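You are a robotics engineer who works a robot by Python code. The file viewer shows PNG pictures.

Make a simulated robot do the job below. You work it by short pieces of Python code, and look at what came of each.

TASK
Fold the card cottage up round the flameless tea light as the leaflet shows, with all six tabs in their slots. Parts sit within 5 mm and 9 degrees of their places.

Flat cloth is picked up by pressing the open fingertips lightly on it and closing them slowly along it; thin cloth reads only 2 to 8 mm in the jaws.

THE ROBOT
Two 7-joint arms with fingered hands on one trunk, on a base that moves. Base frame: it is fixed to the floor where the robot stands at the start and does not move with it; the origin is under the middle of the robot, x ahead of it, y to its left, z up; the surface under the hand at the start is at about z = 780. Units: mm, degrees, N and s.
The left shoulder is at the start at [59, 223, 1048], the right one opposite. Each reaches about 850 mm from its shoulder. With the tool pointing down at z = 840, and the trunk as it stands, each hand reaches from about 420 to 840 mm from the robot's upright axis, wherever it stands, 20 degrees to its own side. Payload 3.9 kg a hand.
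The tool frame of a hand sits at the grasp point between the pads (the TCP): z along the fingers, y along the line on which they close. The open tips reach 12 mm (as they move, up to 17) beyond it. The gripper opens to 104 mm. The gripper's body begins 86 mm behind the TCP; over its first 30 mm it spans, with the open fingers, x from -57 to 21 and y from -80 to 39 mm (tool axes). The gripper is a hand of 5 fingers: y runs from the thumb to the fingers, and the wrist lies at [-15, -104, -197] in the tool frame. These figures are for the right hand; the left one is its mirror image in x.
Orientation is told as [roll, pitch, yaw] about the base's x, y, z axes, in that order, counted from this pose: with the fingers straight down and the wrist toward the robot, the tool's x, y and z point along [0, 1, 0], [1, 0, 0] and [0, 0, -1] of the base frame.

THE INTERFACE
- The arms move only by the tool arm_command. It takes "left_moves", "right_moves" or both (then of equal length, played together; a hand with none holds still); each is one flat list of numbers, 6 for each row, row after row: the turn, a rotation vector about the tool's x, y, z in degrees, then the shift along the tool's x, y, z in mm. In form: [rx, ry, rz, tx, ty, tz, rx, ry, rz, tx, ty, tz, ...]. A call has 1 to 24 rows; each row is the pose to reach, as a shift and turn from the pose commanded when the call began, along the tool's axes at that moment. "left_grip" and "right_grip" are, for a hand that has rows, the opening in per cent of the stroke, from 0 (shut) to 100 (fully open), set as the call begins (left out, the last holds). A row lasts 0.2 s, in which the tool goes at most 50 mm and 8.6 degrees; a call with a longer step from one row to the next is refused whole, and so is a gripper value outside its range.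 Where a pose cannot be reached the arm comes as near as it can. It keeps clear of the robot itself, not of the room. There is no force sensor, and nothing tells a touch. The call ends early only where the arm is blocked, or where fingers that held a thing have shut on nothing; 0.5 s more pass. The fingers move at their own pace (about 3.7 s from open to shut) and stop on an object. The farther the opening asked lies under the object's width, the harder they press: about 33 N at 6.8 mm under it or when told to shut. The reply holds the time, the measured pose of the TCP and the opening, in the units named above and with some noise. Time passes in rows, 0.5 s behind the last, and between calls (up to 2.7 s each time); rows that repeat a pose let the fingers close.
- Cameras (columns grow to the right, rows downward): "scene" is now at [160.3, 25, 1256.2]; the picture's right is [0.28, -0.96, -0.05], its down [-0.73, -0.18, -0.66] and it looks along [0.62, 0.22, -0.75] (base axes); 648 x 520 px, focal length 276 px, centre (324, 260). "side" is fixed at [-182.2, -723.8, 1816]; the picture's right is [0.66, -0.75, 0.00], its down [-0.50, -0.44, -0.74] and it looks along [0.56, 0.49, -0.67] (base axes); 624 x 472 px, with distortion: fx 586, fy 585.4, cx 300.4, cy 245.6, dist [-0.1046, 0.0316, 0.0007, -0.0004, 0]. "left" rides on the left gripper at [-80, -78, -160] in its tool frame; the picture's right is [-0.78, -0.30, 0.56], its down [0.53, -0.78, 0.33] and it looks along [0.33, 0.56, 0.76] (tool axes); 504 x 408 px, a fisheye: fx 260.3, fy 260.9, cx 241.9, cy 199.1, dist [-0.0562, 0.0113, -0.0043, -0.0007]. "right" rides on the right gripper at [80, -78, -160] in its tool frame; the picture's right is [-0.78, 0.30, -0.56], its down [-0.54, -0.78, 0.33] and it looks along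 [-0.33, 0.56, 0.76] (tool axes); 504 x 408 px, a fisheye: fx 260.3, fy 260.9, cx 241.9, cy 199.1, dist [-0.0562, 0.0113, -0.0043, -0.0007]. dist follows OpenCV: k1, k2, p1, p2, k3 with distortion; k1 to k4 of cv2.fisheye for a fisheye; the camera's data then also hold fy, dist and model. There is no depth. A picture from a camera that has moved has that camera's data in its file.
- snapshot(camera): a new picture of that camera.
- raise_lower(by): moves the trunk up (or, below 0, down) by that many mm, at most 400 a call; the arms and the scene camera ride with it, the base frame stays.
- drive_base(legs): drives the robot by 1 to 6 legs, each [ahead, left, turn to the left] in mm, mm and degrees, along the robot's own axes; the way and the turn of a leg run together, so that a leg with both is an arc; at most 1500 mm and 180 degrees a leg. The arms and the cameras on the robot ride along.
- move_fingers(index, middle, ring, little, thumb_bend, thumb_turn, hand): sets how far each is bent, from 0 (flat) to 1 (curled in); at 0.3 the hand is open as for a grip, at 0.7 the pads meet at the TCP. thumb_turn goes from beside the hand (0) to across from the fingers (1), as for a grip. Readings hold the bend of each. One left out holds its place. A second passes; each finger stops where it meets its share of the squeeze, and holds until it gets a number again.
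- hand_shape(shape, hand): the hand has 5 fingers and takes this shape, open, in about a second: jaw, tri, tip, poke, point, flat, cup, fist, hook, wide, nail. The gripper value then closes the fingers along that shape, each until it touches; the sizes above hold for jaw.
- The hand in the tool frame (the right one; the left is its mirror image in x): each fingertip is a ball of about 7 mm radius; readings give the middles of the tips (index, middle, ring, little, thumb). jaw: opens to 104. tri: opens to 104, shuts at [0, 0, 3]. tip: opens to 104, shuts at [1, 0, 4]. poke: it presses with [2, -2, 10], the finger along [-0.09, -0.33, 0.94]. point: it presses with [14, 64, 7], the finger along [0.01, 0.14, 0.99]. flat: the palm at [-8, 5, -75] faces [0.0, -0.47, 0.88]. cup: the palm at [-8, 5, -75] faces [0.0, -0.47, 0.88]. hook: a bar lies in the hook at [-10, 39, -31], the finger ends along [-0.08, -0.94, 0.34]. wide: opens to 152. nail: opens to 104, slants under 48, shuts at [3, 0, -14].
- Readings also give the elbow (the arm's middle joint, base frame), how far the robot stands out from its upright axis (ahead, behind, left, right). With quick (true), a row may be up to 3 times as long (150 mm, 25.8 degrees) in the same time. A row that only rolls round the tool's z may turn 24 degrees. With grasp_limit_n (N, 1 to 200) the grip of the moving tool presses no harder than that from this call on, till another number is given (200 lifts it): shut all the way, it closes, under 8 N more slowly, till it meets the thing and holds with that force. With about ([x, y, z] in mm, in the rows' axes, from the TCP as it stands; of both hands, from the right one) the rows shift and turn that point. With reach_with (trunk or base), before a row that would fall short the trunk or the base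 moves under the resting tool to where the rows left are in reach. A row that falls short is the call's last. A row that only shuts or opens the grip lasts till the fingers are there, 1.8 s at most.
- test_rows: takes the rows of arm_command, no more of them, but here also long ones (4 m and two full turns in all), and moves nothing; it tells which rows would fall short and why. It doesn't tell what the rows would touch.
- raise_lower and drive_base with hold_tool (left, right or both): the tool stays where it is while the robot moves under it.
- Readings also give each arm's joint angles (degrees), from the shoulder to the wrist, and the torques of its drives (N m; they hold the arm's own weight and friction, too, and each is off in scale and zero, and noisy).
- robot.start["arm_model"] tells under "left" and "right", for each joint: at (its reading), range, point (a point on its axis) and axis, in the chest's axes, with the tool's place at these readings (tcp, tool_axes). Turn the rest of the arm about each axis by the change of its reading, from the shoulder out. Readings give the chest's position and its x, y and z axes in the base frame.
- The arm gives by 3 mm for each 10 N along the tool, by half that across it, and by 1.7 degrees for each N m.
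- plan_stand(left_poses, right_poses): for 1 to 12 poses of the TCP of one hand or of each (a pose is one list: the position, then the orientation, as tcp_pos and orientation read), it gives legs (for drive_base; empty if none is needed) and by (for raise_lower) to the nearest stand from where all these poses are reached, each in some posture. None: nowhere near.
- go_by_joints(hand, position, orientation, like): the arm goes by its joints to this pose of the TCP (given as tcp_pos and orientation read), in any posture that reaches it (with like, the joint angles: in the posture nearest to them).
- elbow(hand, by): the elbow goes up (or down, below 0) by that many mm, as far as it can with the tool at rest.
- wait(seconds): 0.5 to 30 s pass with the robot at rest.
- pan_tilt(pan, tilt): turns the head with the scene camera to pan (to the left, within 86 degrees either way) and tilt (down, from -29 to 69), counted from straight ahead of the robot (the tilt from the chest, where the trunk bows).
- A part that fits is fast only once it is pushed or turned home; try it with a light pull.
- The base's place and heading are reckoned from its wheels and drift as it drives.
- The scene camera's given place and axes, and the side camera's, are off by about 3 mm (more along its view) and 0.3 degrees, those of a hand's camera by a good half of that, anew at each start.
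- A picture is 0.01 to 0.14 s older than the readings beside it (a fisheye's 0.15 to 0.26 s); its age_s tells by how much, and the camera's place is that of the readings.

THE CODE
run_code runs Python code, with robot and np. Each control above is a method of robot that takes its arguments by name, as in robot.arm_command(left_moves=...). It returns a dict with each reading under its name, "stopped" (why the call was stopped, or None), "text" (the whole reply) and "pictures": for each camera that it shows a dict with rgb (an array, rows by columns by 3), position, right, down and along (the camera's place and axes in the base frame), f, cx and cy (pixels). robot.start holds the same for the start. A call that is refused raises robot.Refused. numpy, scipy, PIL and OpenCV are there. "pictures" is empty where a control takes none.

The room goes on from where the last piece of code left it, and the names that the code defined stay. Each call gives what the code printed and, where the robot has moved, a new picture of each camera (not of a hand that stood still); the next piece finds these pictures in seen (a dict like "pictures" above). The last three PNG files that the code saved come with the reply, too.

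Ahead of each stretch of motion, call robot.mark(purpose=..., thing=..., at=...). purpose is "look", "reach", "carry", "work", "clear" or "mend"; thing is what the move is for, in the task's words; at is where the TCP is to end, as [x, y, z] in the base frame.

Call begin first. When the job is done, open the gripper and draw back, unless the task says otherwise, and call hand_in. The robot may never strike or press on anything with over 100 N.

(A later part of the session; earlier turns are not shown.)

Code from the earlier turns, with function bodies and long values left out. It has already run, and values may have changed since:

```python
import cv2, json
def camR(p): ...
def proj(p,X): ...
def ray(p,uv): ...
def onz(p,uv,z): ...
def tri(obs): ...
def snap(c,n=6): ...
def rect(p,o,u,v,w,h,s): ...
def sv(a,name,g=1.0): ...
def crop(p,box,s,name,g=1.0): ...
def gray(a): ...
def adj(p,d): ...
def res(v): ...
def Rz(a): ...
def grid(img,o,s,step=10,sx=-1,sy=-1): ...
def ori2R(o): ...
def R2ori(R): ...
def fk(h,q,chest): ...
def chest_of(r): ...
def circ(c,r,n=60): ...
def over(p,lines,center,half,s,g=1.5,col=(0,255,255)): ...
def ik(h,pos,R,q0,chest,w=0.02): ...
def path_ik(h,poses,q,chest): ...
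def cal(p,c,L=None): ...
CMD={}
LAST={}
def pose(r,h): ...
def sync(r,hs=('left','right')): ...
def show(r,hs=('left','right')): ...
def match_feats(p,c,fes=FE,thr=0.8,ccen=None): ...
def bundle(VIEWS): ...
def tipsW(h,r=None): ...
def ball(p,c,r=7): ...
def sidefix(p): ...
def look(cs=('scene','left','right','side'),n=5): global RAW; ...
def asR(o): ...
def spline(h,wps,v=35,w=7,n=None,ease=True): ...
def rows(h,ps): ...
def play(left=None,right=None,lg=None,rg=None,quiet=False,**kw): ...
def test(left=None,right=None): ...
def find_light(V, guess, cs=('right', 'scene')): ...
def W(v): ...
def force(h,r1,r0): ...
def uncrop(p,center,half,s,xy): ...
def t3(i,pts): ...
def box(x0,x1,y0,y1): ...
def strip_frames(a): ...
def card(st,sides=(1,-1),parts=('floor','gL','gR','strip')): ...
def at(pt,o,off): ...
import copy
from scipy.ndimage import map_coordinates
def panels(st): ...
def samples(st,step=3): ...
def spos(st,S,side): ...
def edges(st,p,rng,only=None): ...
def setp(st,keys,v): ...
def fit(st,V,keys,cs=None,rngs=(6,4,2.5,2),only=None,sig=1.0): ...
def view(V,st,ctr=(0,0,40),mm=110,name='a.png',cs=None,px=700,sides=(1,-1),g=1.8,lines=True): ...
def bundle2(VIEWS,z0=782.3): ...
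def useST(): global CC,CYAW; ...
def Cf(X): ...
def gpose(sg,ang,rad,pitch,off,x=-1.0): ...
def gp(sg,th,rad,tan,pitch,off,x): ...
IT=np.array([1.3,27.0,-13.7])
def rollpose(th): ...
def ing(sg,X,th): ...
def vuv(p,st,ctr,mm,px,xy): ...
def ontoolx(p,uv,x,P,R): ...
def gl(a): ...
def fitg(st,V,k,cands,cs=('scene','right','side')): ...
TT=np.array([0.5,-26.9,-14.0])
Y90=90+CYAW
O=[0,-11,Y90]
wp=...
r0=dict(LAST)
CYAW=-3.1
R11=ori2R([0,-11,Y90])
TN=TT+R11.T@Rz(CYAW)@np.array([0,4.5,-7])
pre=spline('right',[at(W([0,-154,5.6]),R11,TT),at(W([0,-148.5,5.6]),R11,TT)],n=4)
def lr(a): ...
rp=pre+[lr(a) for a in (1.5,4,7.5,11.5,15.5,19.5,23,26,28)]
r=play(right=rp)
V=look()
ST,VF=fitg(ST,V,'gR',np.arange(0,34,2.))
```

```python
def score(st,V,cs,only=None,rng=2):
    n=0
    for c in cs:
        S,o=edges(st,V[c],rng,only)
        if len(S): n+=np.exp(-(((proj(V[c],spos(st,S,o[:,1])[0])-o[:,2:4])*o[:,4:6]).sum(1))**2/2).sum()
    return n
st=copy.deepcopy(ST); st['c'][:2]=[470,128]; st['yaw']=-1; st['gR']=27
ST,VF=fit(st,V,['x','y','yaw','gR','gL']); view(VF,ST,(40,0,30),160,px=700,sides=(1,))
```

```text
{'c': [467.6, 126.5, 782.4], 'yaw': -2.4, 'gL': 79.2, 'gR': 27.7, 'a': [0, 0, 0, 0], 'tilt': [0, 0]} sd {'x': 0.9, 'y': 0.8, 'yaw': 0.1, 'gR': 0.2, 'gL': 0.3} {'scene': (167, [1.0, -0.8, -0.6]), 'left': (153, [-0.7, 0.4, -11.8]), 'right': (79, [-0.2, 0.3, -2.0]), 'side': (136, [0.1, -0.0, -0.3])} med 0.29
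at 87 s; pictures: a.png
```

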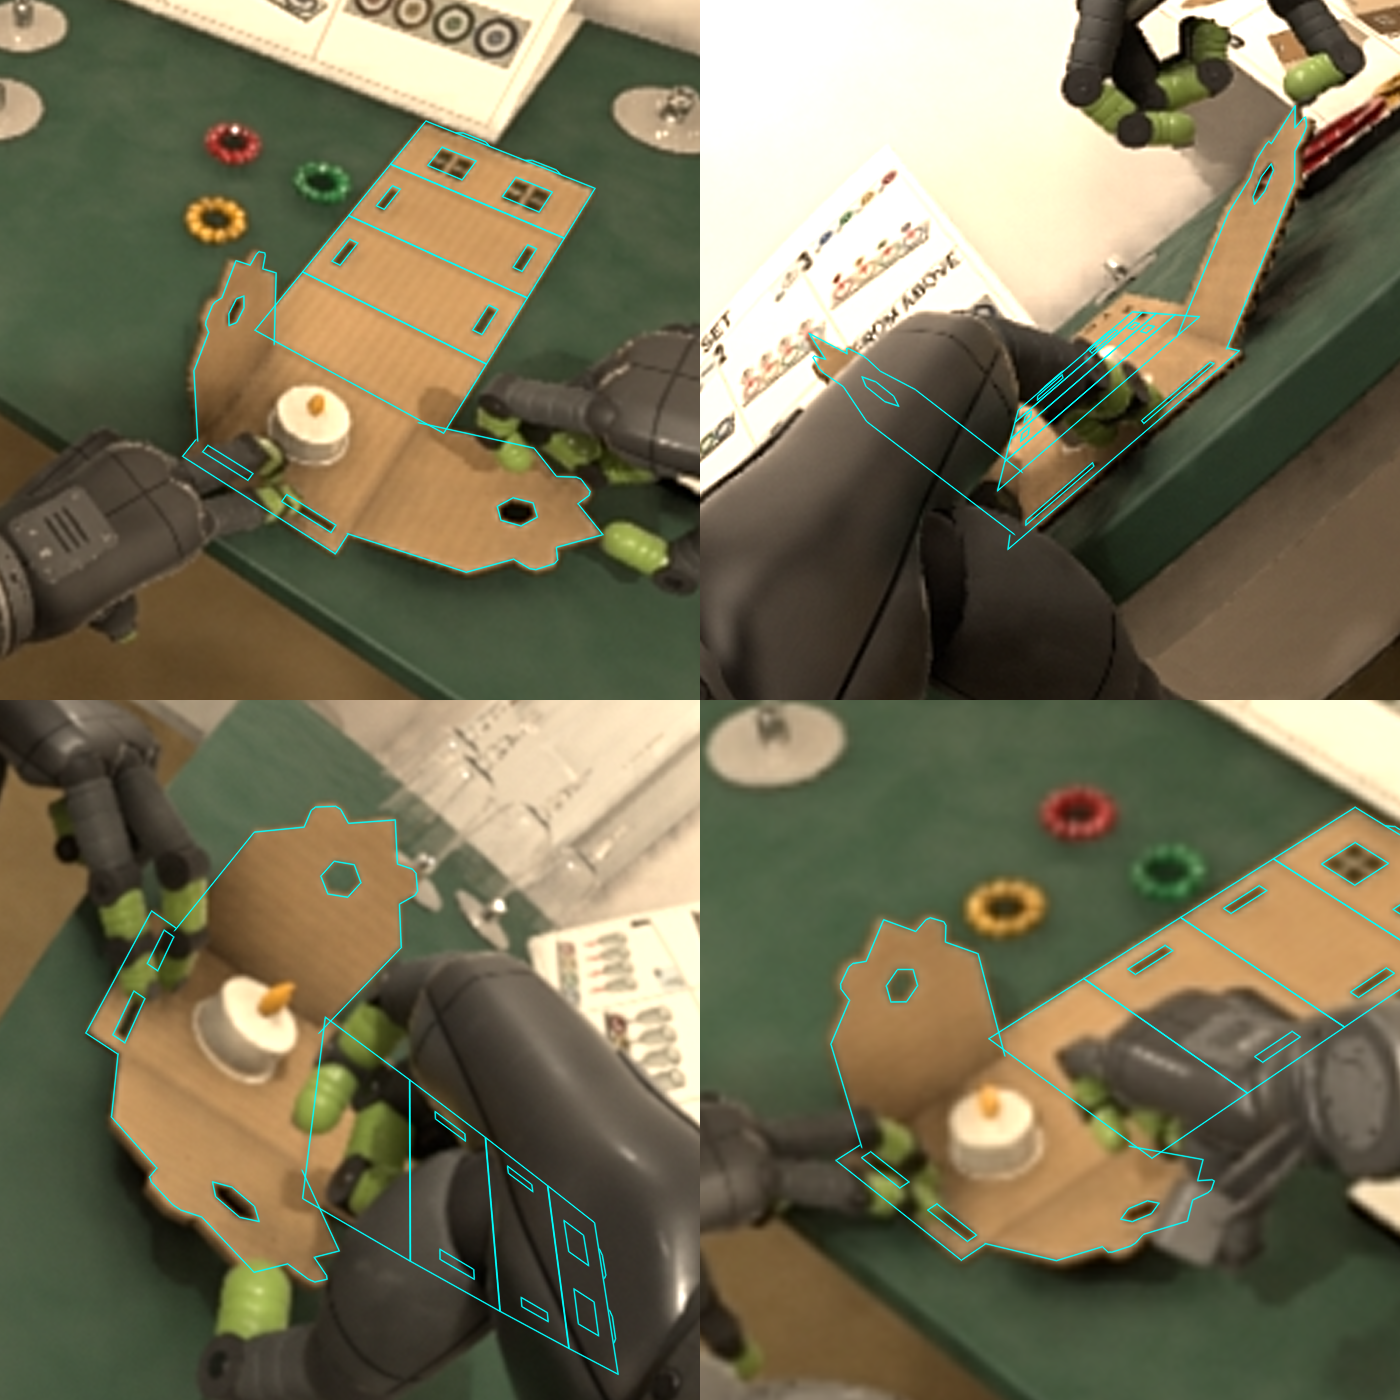

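```python
rp=[lr(a) for a in (29,31,33,35,36.3,37.2,37.7,38,38.2,38.4,38.5,38.6)]
robot.mark(purpose='work',thing='right gable of the card cottage',at=list(at(W([0,-158,8]),R11,TT)[0]))
save=CMD['right']; CMD['right']=rp[-1]
rp+=spline('right',[at(W([1,-146,62]),[0,-16,Y90],TT),at(W([1,-161,36]),[0,-13,Y90],TT),at(W([1,-157,8]),R11,TT)],n=7); CMD['right']=save
r=play(right=rp)
V=look(); ST,VF=fitg(ST,V,'gR',np.arange(0,34,1.)); VF['left']=V['left']
view(VF,ST,(0,-125,20),55,px=600,sides=(1,))
```

```text
t 91.1 stopped None
right [463.9, -1.4, 782.0] [0.4, -11.1, 87.0] open 39.4 q [59.9, 69.6, -62.1, 120.6, 92.2, -42.7, -24.7] 
   tips [[0.6, 26.8, -14.8], [-8.6, -3.7, -47.5], [-24.7, -7.6, -54.1], [-36.7, -8.5, -61.2], [1.8, -26.6, -14.6]] bend [0.65, 0.93, 0.95, 0.96, 0.44, 1.0] 
   tau [8.04, 6.68, 4.56, 2.6, 0.18, 0.87, 0.05] cmd [464.8  -2.4 781.8]
{'c': [467.5, 125.8, 782.4], 'yaw': -2.7, 'gL': 79.2, 'gR': 27.7, 'a': [0, 0, 0, 0], 'tilt': [0, 0]} sd {'x': 1.5, 'y': 2.7, 'yaw': 0.2} {'scene': (107, [0.0, -0.2, -1.2]), 'right': (5, [-0.3, 0.0, -0.0]), 'side': (85, [0.3, 0.1, -0.2])} med 0.09
gR 14.0 {0.0: 5.0, 1.0: 7.0, 2.0: 6.0, 3.0: 8.0, 4.0: 8.0, 5.0: 8.0, 6.0: 11.0, 7.0: 11.0, 8.0: 11.0, 9.0: 14.0, 10.0: 17.0, 11.0: 20.0, 12.0: 18.0, 13.0: 18.0, 14.0: 27.0, 15.0: 14.0, 16.0: 7.0, 17.0: 5.0, 18.0: 2.0, 19.0: 4.0, 20.0: 2.0, 21.0: 3.0, 22.0: 4.0, 23.0: 6.0, 24.0: 4.0, 25.0: 5.0, 26.0: 2.0, 27.0: 1.0, 28.0: 2.0, 29.0: 1.0, 30.0: 1.0, 31.0: 0.0, 32.0: 1.0, 33.0: 1.0}
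at 91 s; pictures: scene, right, side, a.png
```

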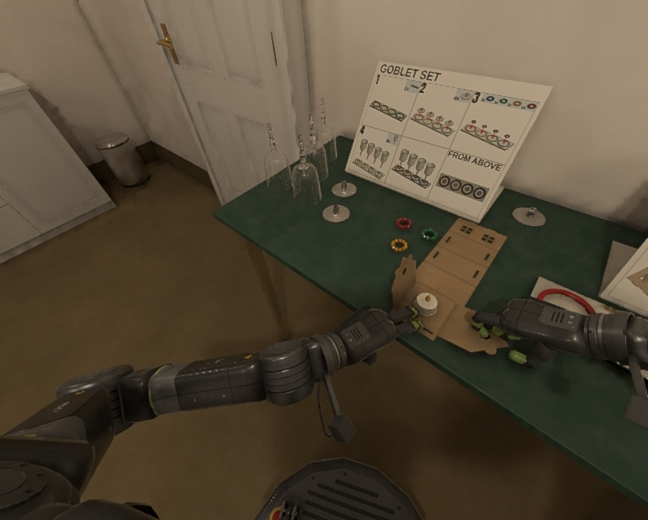

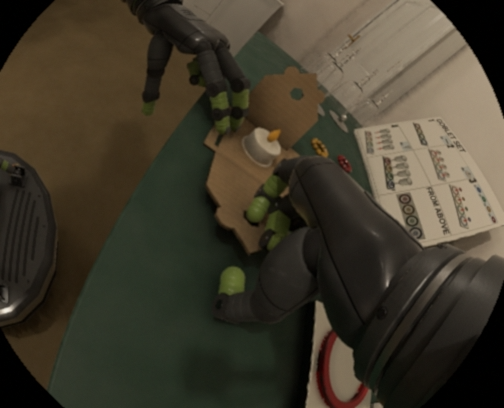

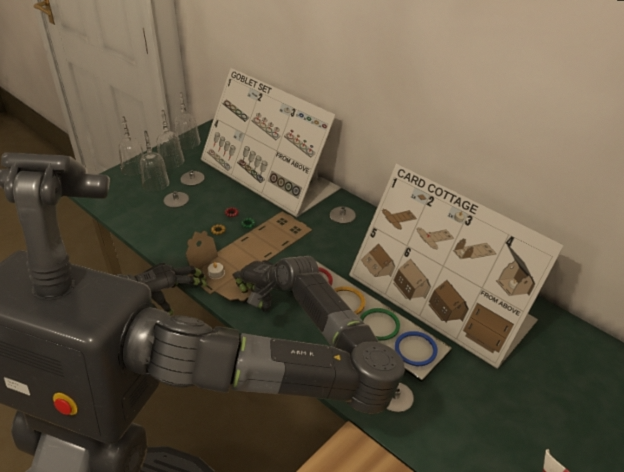

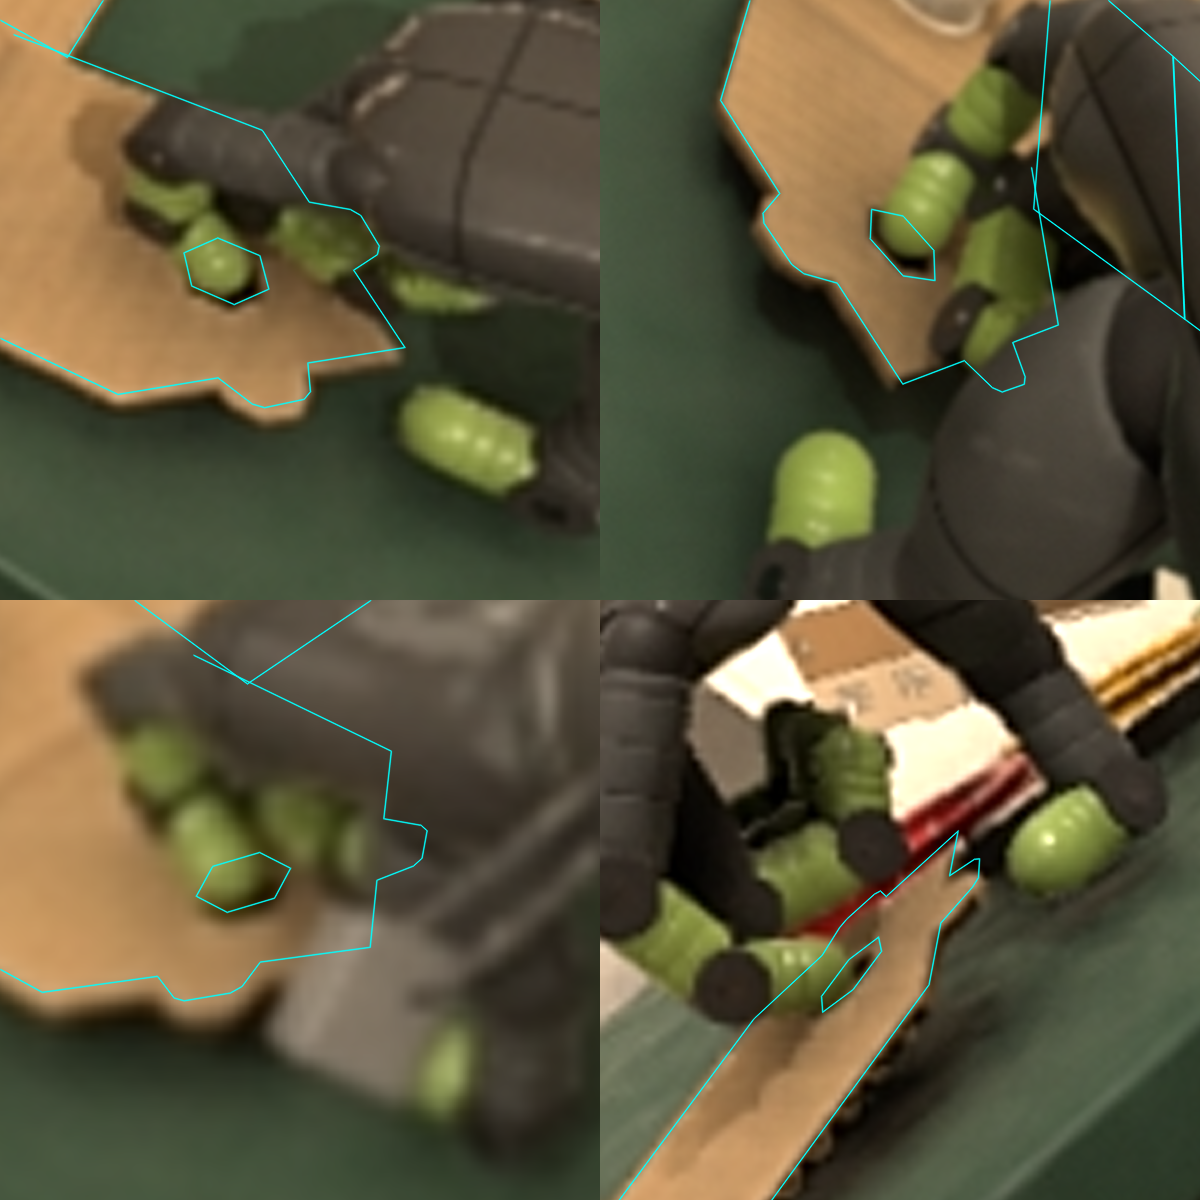

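```python
CC=np.array([469.5,126.4,782.4]); CYAW=-2.6; TT=np.array([1.3,-26.7,-14.4])
def gr(a): return gp(-1,a,np.interp(a,[13,50,90],[89,86,79]),np.interp(a,[13,25,100,135],[-11.5,-9.5,-9.3,-9.8]),np.interp(a,[13,50,90,134],[-21,-21,-30,-48]),TT,np.interp(a,[30,100],[0,19]))
wp=[at(W([0,-146,7.3]),[0,-18,Y90],TT)]+[gr(a) for a in (13,22,35,50,65,80,95,110,122,134)]
robot.mark(purpose='work',thing='right gable of the card cottage',at=list(wp[-1][0]))
rp=spline('right',wp,n=23); test(right=rp)
r=play(right=rp)
V134=look(); st=copy.deepcopy(ST); st['gR']=134; st['c'][:2]=CC[:2]
view(V134,st,(-10,0,45),85,name='b.png')
```

```text
every row is in reach
right fingertips at the last pose, as now bent (base frame): [[491.0, 165.0, 885.0], [498.0, 119.0, 884.0], [514.0, 110.0, 887.0], [526.0, 105.0, 890.0], [488.0, 128.0, 845.0]]
t 96.1 stopped None
right [490.6, 156.9, 854.5] [0.0, -47.9, 87.1] open 40.6 q [48.2, 46.7, -48.1, 108.5, 111.1, -23.2, -51.7] 
   tips [[0.6, 26.8, -14.8], [-8.6, -3.7, -47.5], [-24.7, -7.6, -54.1], [-36.7, -8.5, -61.2], [3.2, -27.8, -14.8]] bend [0.65, 0.93, 0.95, 0.96, 0.44, 1.0] 
   tau [11.57, 5.59, 4.51, 4.43, 0.27, 0.78, 0.12] cmd [491.2 156.9 854.9]
at 96 s; pictures: scene, right, side, b.png
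```

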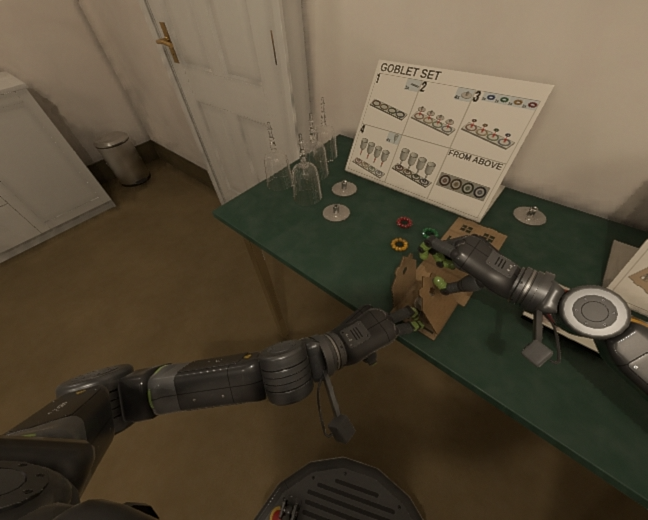

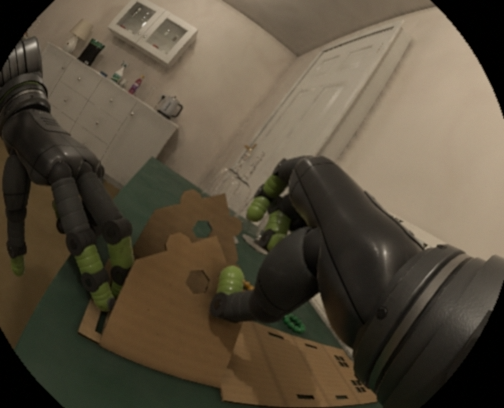

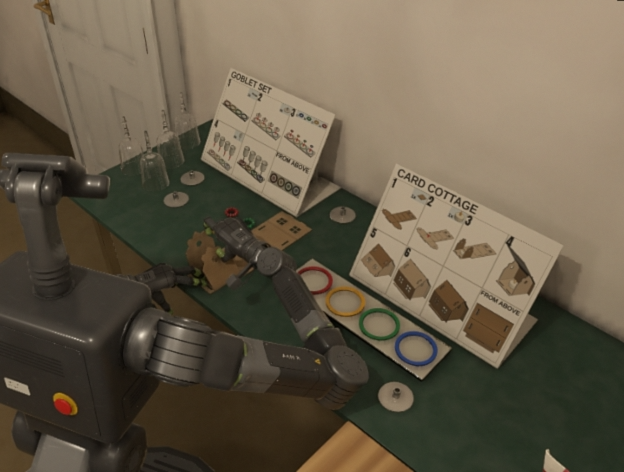

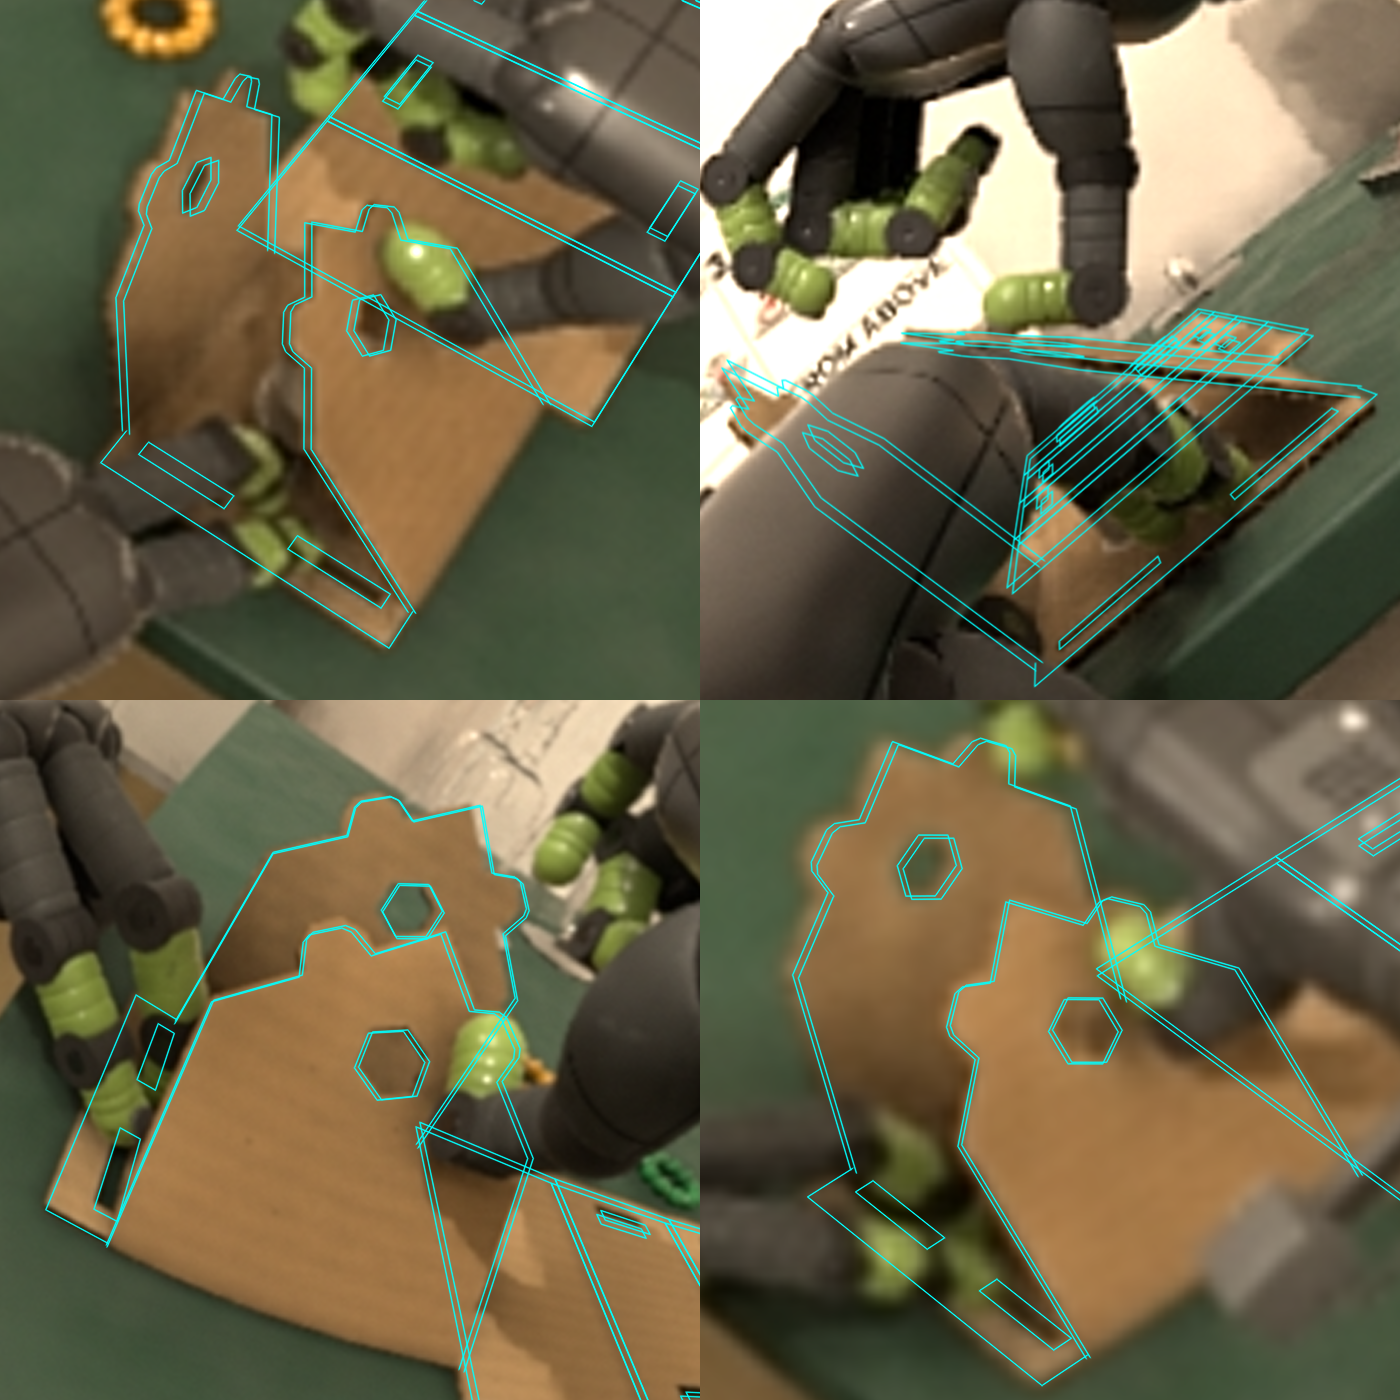

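```python
r=robot.wait(seconds=7)
def SP(x,y,z,pitch,off,yaw=0): return at(W([x,y,z]),[0,pitch,CYAW+yaw],off)
wp=[gr(a) for a in (120,104,88,74)]+[at(W([30,-88,112]),[0,-20,80],TT),at(W([150,-60,105]),[0,-5,40],IT),SP(298,-26,35,5,IT,4),SP(305,-25,14,6,IT)]
robot.mark(purpose='reach',thing='front wall at the end of the card strip',at=list(wp[-1][0]))
rp=spline('right',wp,n=24); print(len(rp)); test(right=rp)
r=play(right=rp); r0=dict(LAST)
V=look(); ST['c'][:2]=CC[:2]; ST,VF=fitg(ST,V,'gR',np.arange(66,90,1.))
ST,VF=fit(ST,V,['x','y','yaw','gR','gL'],cs=['scene','right','side'],rngs=(3,2,2)); VF['left']=V['left']
view(VF,ST,(0,0,45),85,name='b.png',px=600); view(VF,ST,(295,-25,8),40,px=600,cs=['scene','right','side'],sides=(1,))
print(Cf(tipsW('right')[0]).round(1))
```

```text
24
every row is in reach
right fingertips at the last pose, as now bent (base frame): [[773.0, 88.0, 797.0], [745.0, 79.0, 833.0], [742.0, 63.0, 841.0], [741.0, 51.0, 847.0], [719.0, 92.0, 804.0]]
t 108.5 stopped None
right [746.6, 89.8, 786.3] [-0.1, 6.0, -2.8] open 41.4 q [86.4, 19.3, -70.4, 51.4, 45.1, -75.9, 57.0] 
   tips [[0.6, 26.8, -14.8], [-8.6, -3.7, -47.5], [-24.7, -7.6, -54.1], [-36.7, -8.5, -61.2], [1.2, -27.7, -14.7]] bend [0.65, 0.93, 0.95, 0.96, 0.43, 1.0] 
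   tau [19.72, 1.85, 3.23, 2.96, -0.56, 0.42, 0.09] cmd [744.7  87.6 785.6]
{'c': [468.3, 128.0, 782.4], 'yaw': -2.2, 'gL': 79.2, 'gR': 14.0, 'a': [0, 0, 0, 0], 'tilt': [0, 0]} sd {'x': 1.6, 'y': 1.5, 'yaw': 0.2} {'scene': (105, [0.8, 0.5, -1.1]), 'right': (10, [-0.8, -0.4, 0.0]), 'side': (57, [-0.0, -0.1, -0.1])} med 0.03
gR 76.0 {66.0: 16.0, 67.0: 19.0, 68.0: 19.0, 69.0: 21.0, 70.0: 28.0, 71.0: 29.0, 72.0: 32.0, 73.0: 40.0, 74.0: 54.0, 75.0: 77.0, 76.0: 96.0, 77.0: 95.0, 78.0: 77.0, 79.0: 61.0, 80.0: 60.0, 81.0: 49.0, 82.0: 36.0, 83.0: 35.0, 84.0: 33.0, 85.0: 32.0, 86.0: 28.0, 87.0: 30.0, 88.0: 34.0, 89.0: 39.0}
{'c': [466.8, 127.8, 782.4], 'yaw': -2.4, 'gL': 78.9, 'gR': 76.6, 'a': [0, 0, 0, 0], 'tilt': [0, 0]} sd {'x': 2.5, 'y': 0.9, 'yaw': 0.1, 'gR': 0.3, 'gL': 0.3} {'scene': (197, [3.0, -0.2, 0.5]), 'right': (20, [-3.1, -0.2, 1.1]), 'side': (183, [0.0, 0.3, 0.0])} med 0.12
[306.7 -23.5  15.8]
at 109 s; pictures: scene, right, side, b.png, a.png
```

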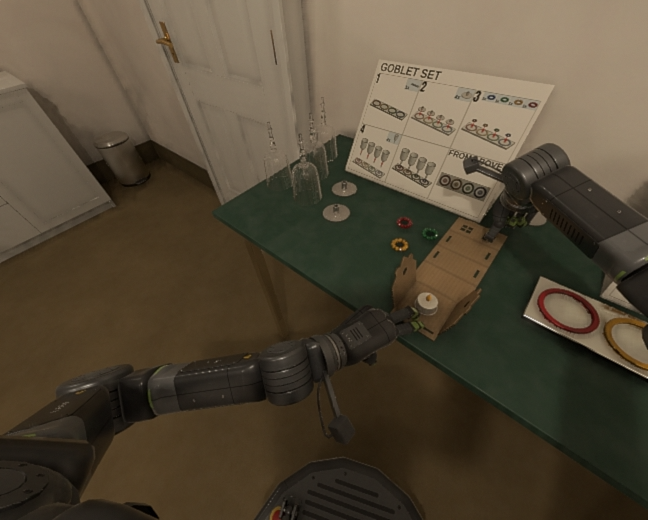

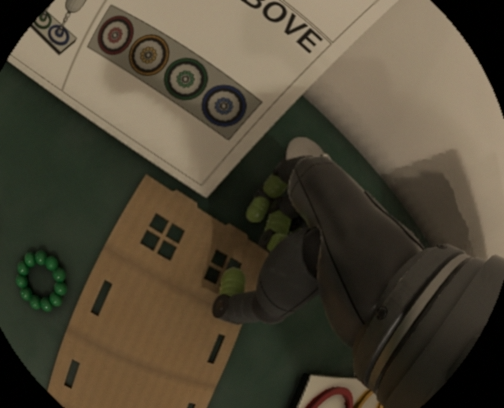

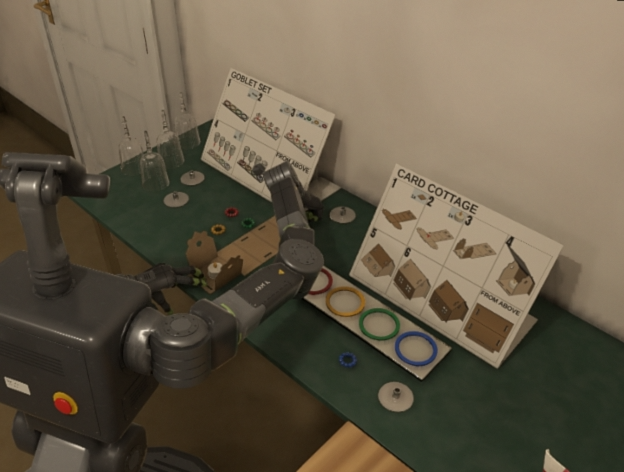

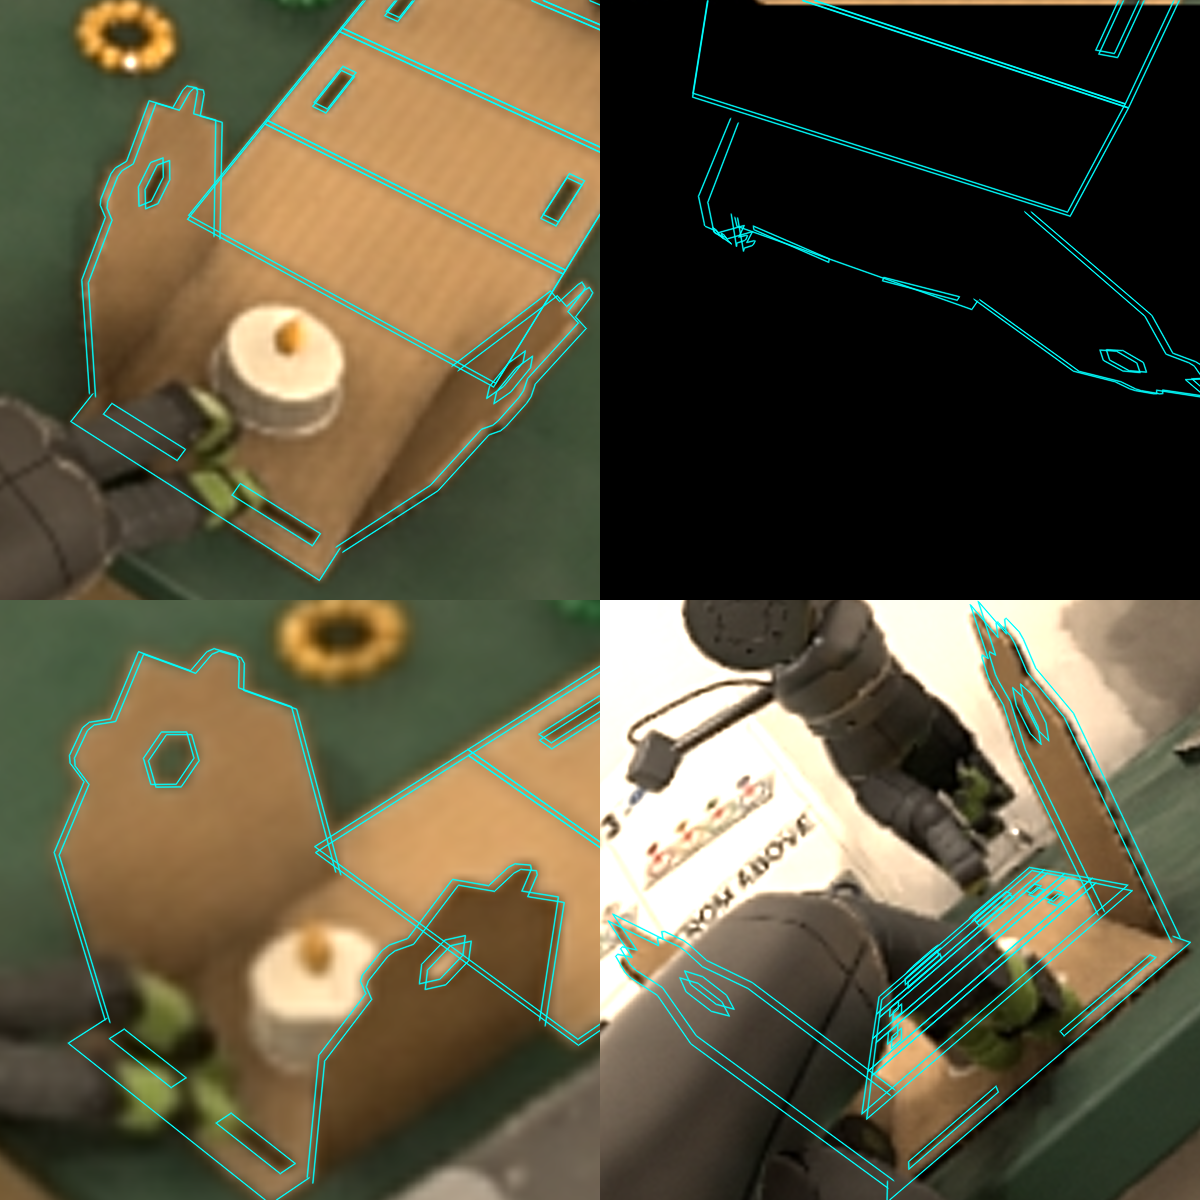

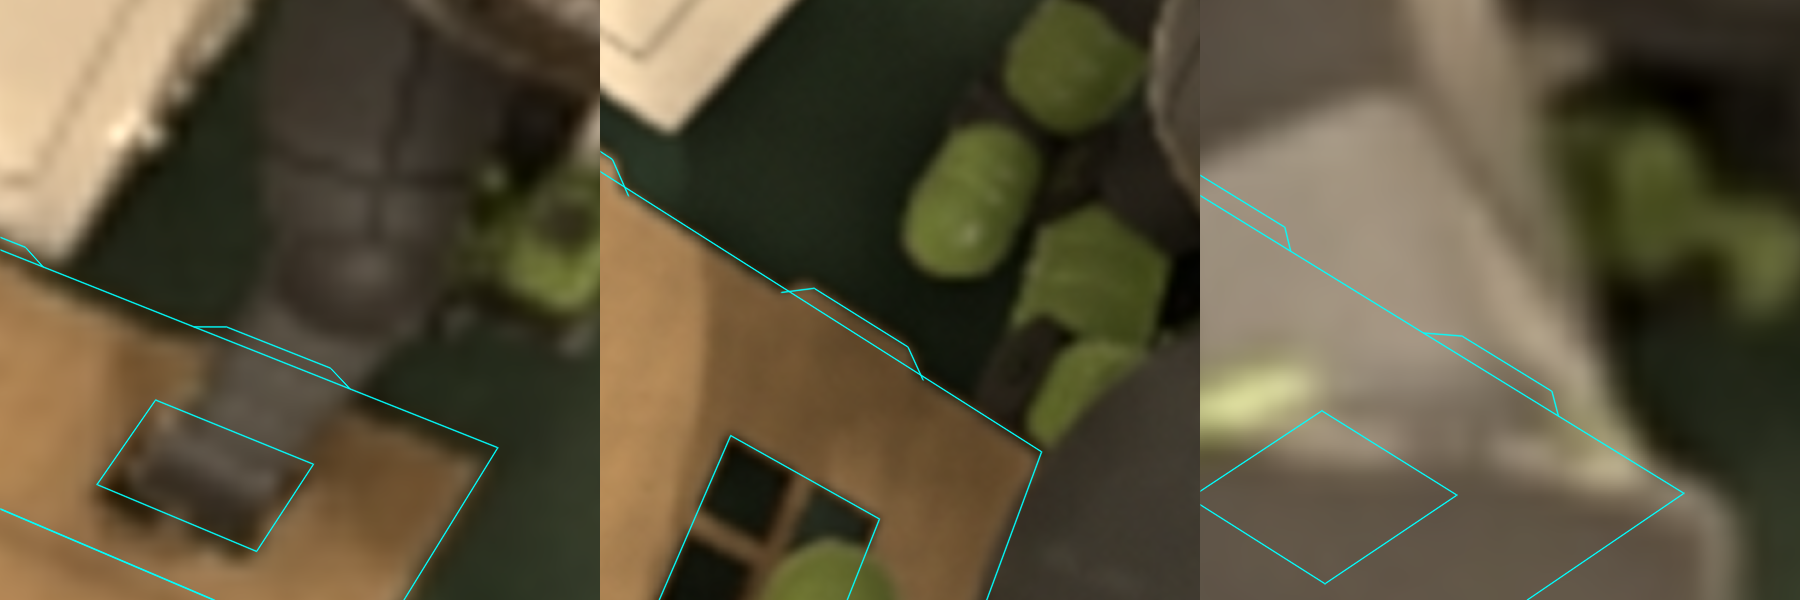

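```python
IT=np.array([0.6,26.8,-14.4]); R8=ori2R([0,8,CYAW]); IN=IT+R8.T@Rz(CYAW)@np.array([-5.5,0,-7])
pre=spline('right',[SP(303,-24,4.8,8,IT),SP(295.2,-24,4.8,8,IT)],n=6)
def lw(a):
    t=np.radians(a); rad=57.4-0.8*a/40
    return SP(232.3+rad*np.cos(t),-24,-2.2+rad*np.sin(t),8+a*0.1,IN)
rp=pre+[lw(a) for a in (2,6,11,17,23,29,35,39,41)]
robot.mark(purpose='work',thing='front wall at the end of the card strip',at=list(rp[-1][0]))
r=play(right=rp); print(force('right',r,r0),Cf(tipsW('right')[0]).round(1))
V=look(); st=copy.deepcopy(ST); st['c'][0]=468.5; st['a']=[0,0,0,41]
view(V,st,(190,-10,20),130,px=700,sides=(1,))
```

```text
t 111.8 stopped None
right [720.1, 91.1, 816.6] [-0.2, 11.8, -2.6] open 40.3 q [89.1, 20.1, -69.3, 54.1, 50.9, -83.3, 55.9] 
   tips [[2.1, 26.7, -14.2], [-8.6, -3.7, -47.5], [-24.7, -7.6, -54.1], [-36.7, -8.5, -61.2], [1.2, -27.7, -14.7]] bend [0.65, 0.93, 0.95, 0.96, 0.43, 1.0] 
   tau [19.67, 1.16, 3.62, 3.18, -0.44, 0.24, 0.16] cmd [719.9  90.4 815.4]
[-1.2 -0.   0.5] [281.  -21.7  42.6]
at 112 s; pictures: scene, right, side, a.png
```

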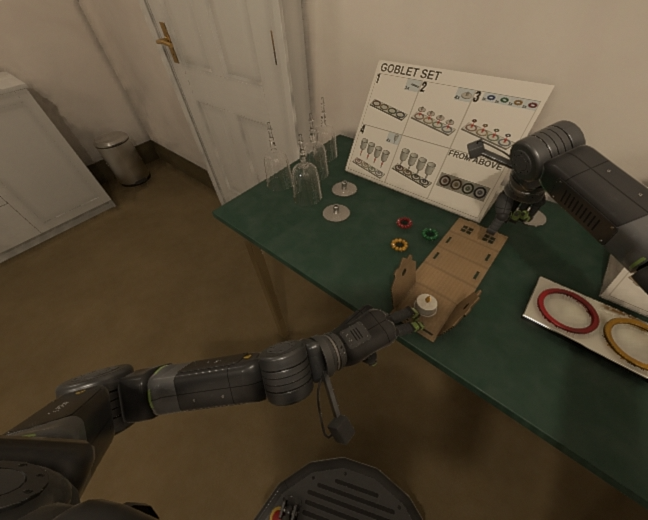

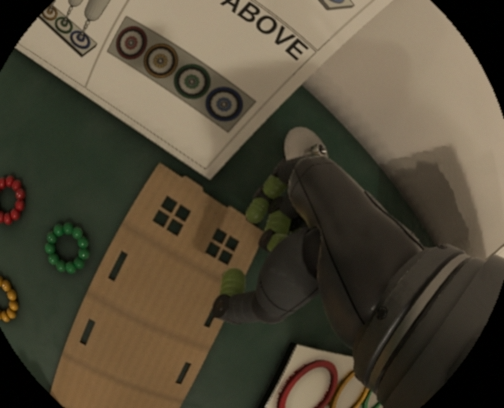

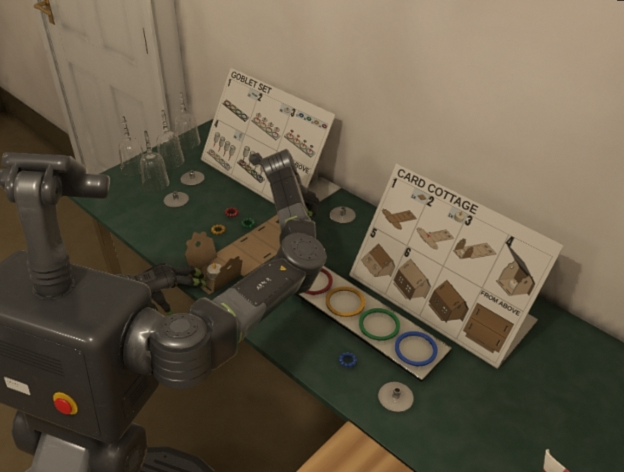

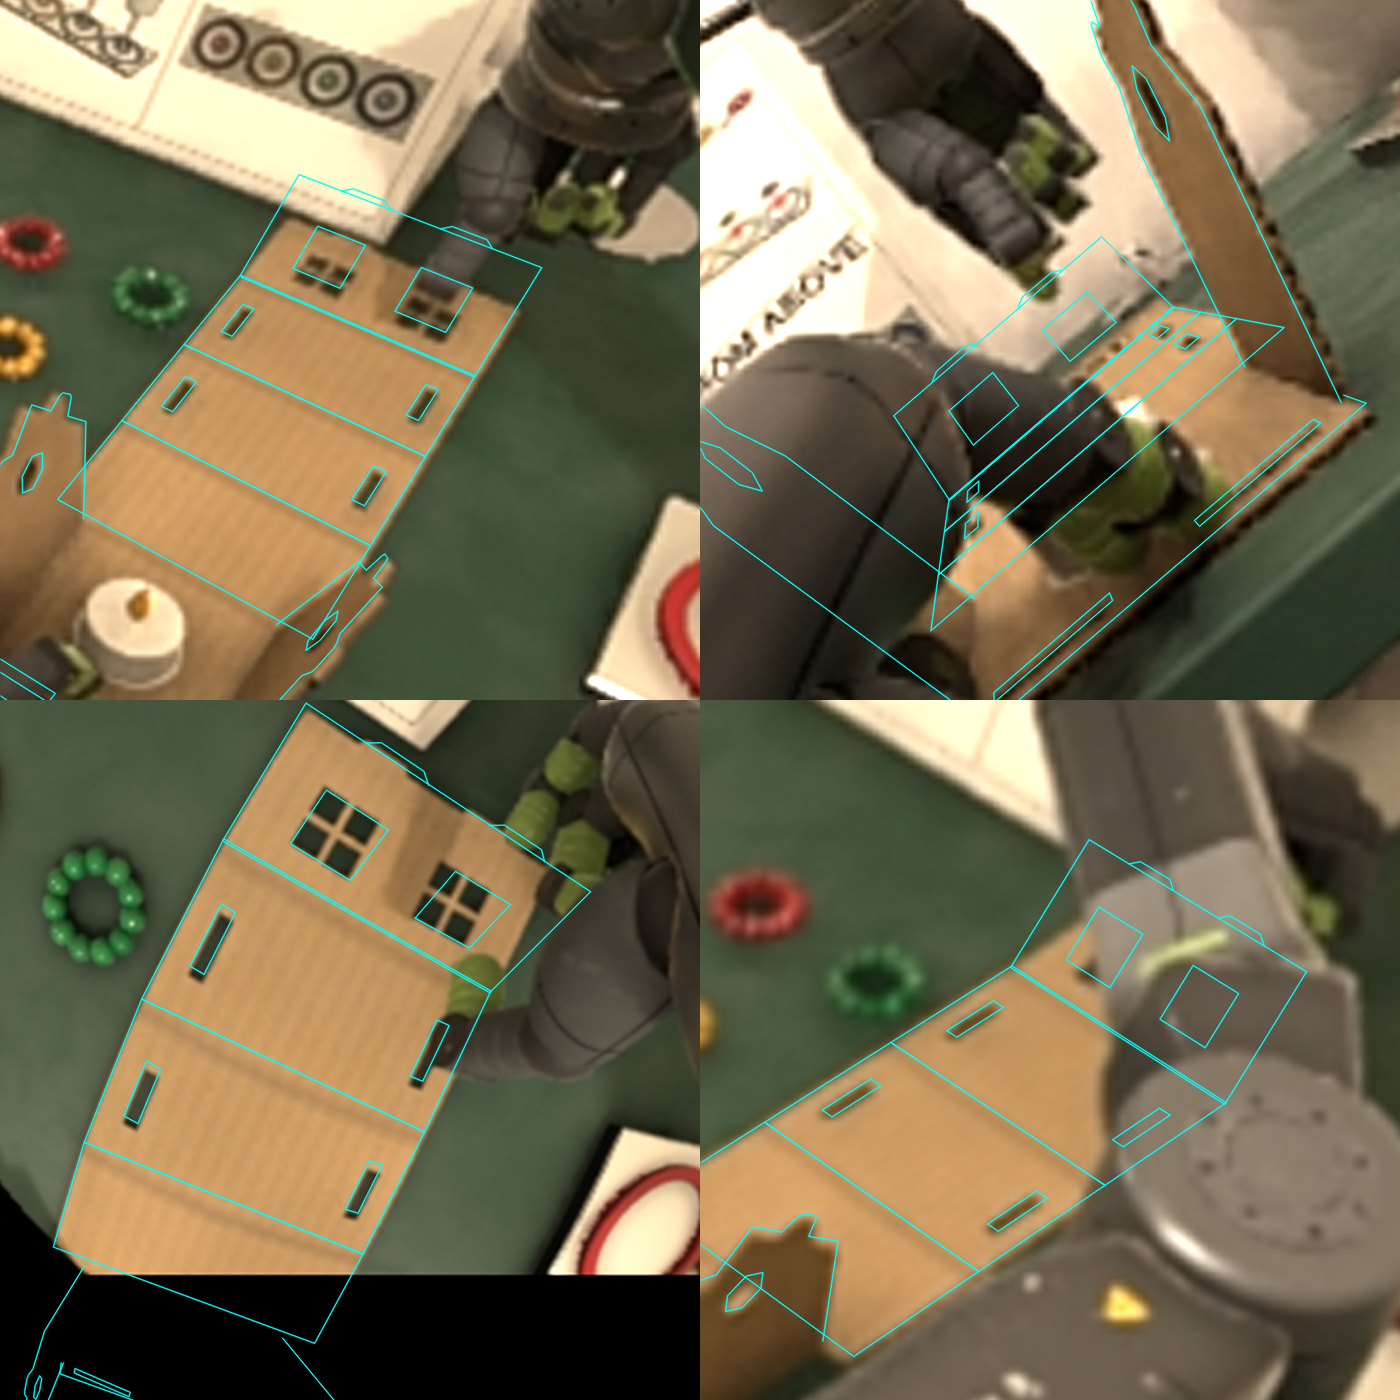

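```python
st=copy.deepcopy(ST); st['c'][0]=466
ST,VF=fit(st,V,['x','y','yaw','gR','gL','a2','a3'],cs=['scene','right','side'],rngs=(5,3,2)); VF['left']=V['left']
view(VF,ST,(260,-10,10),70,px=600,sides=(1,-1),cs=['scene','right','side'])
print(LAST['left_tcp_pos'],LAST['left_orientation'],LAST['left_joint torques'],LAST['chest position'])
s0=copy.deepcopy(ST); s0['a']=[0,0,0,0]
s1,_=fit(s0,V,['x','y','z','yaw'],cs=['right'],rngs=(5,3,2),sig=0.01)
```

```text
{'c': [462.4, 127.6, 782.4], 'yaw': -2.5, 'gL': 78.3, 'gR': 76.3, 'a': [0.0, 0.0, 0.7, 3.0], 'tilt': [0, 0]} sd {'x': 1.8, 'y': 0.9, 'yaw': 0.1, 'gR': 0.3, 'gL': 0.3, 'a2': 0.9, 'a3': 2.4} {'scene': (195, [0.2, -0.1, 0.3]), 'right': (9, [-0.1, -0.2, 2.9]), 'side': (204, [-0.1, 0.3, -0.0])} med 0.19
[380.0, 142.8, 759.4] [-0.1, -36.2, -22.1] [3.56, 5.08, 1.41, 1.51, 0.28, -1.02, -0.25] [18.8, 8.2, 1054.9]
{'c': [467.3, 126.3, 783.1], 'yaw': -2.2, 'gL': 78.3, 'gR': 76.3, 'a': [0, 0, 0, 0], 'tilt': [0, 0]} sd {'x': 20.0, 'y': 1.0, 'z': 0.9, 'yaw': 0.2} {'right': (11, [-0.0, -0.0, 0.0])} med 0.11
at 112 s; pictures: a.png
```

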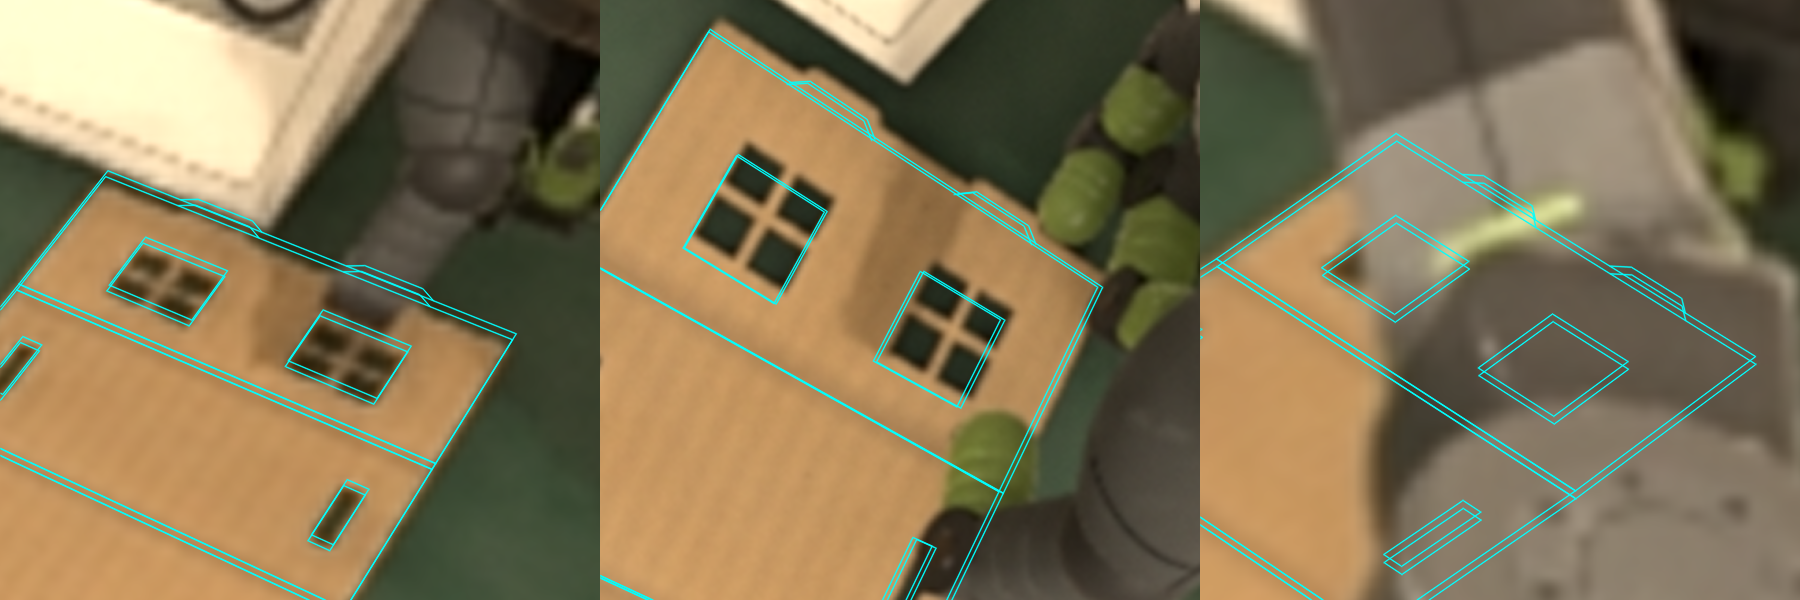

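```python
def edges(st,p,rng,only=None):
    S=samples(st); Pn=panels(st)
    if only: S=S[[Pn[int(i)][0] in only for i in S[:,0]]]
    X,t,m,n=spos(st,S,0); vd=p['position']-X; vd/=np.linalg.norm(vd,axis=1)[:,None]
    face=np.sign((vd*n).sum(1)); sidevis=(vd*m).sum(1)>0
    Xf=spos(st,S,face)[0]; ok=~((np.abs((vd*n).sum(1))<0.25)&(S[:,0]>2)&(np.abs(n[:,2])>.97))
    for pi,(nm,o,u,v,nn,Q) in enumerate(Pn):
        d=p['position']-Xf; lam=((o-Xf)@nn)/(d@nn+1e-9); Hh=Xf+lam[:,None]*d; a=(Hh-o)@u;b=(Hh-o)@v
        for k in np.where((lam>0)&(lam<1)&(S[:,0]!=pi))[0]:
            if cv2.pointPolygonTest(Q[0].astype(np.float32),(float(a[k]),float(b[k])),True)>-3: ok[k]=False
    uv=proj(p,Xf); tt=proj(p,Xf+t)-uv; tt/=np.linalg.norm(tt,axis=1)[:,None]; nr=np.c_[tt[:,1],-tt[:,0]]
    nr*=np.sign(((proj(p,Xf+m)-uv)*nr).sum(1))[:,None]
    off=((proj(p,spos(st,S,-face)[0])-uv)*nr).sum(1)*sidevis
    ss=np.arange(-rng-3,rng+3.01,.25); im=p['rgb']; h,w=im.shape[:2]; out=[]
    brown=lambda x: x[0]>1.2*x[1] and x[0]>1.5*x[2]
    for k in np.where(ok)[0]:
        q=uv[k]+(ss[:,None]+off[k]/2)*nr[k]
        if q.min()<1 or q[:,0].max()>w-2 or q[:,1].max()>h-2: continue
        c=np.stack([map_coordinates(im[...,j],[q[:,1],q[:,0]],order=1) for j in range(3)],1)
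        g=np.zeros(len(ss)); g[3:-3]=np.abs(c[6:,0]-c[:-6,0]); g[:12]=0;g[-12:]=0; i=g.argmax()
        if g[i]<8 or i<=12 or i>=len(ss)-13: continue
        ci=c[i-8];co=c[i+12]
        if not brown(ci) or not(brown(co) or (co[1]>1.03*co[0] and co[1]<1.9*co[2]) or co[2]>75): continue
        wv=g[i-2:i+3]; s0=(ss[i-2:i+3]*wv).sum()/wv.sum()+off[k]/2
        sd=face[k]; wt=1
        if sidevis[k]:
            if m[k][2]>0.5 or co[2]>75: sd=-face[k]*0.7
            else: sd=face[k]*0.6
            wt=0.6
        out.append((k,sd,*(uv[k]+s0*nr[k]),*nr[k],wt))
    out=np.array(out).reshape(-1,7); return S[out[:,0].astype(int)],out
s0['c'][0]=465.5
s1,VR=fit(s0,V,['x','y','z','yaw','a3'],cs=['right'],rngs=(5,3,2),sig=0.01)
for c in ['scene','side']: fit(s0,V,['x','y','yaw'],cs=[c],rngs=(4,3,2),sig=0.01)
view(VR,s1,(260,-10,10),70,px=700,sides=(1,))
```

```text
{'c': [465.7, 128.0, 783.3], 'yaw': -2.6, 'gL': 78.3, 'gR': 76.3, 'a': [0.0, 0.0, 0.0, 0.9], 'tilt': [0, 0]} sd {'x': 0.4, 'y': 0.2, 'z': 0.2, 'yaw': 0.0, 'a3': 1.0} {'right': (140, [0.0, 0.0, -0.0])} med 0.01
{'c': [465.8, 127.3, 782.4], 'yaw': -2.5, 'gL': 78.3, 'gR': 76.3, 'a': [0, 0, 0, 0], 'tilt': [0, 0]} sd {'x': 0.3, 'y': 0.1, 'yaw': 0.1} {'scene': (315, [0.0, 0.0, -0.0])} med 0.27
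{'c': [465.9, 127.9, 782.4], 'yaw': -2.6, 'gL': 78.3, 'gR': 76.3, 'a': [0, 0, 0, 0], 'tilt': [0, 0]} sd {'x': 0.3, 'y': 0.3, 'yaw': 0.1} {'side': (232, [-0.0, -0.0, -0.0])} med 0.14
at 112 s; pictures: a.png
```

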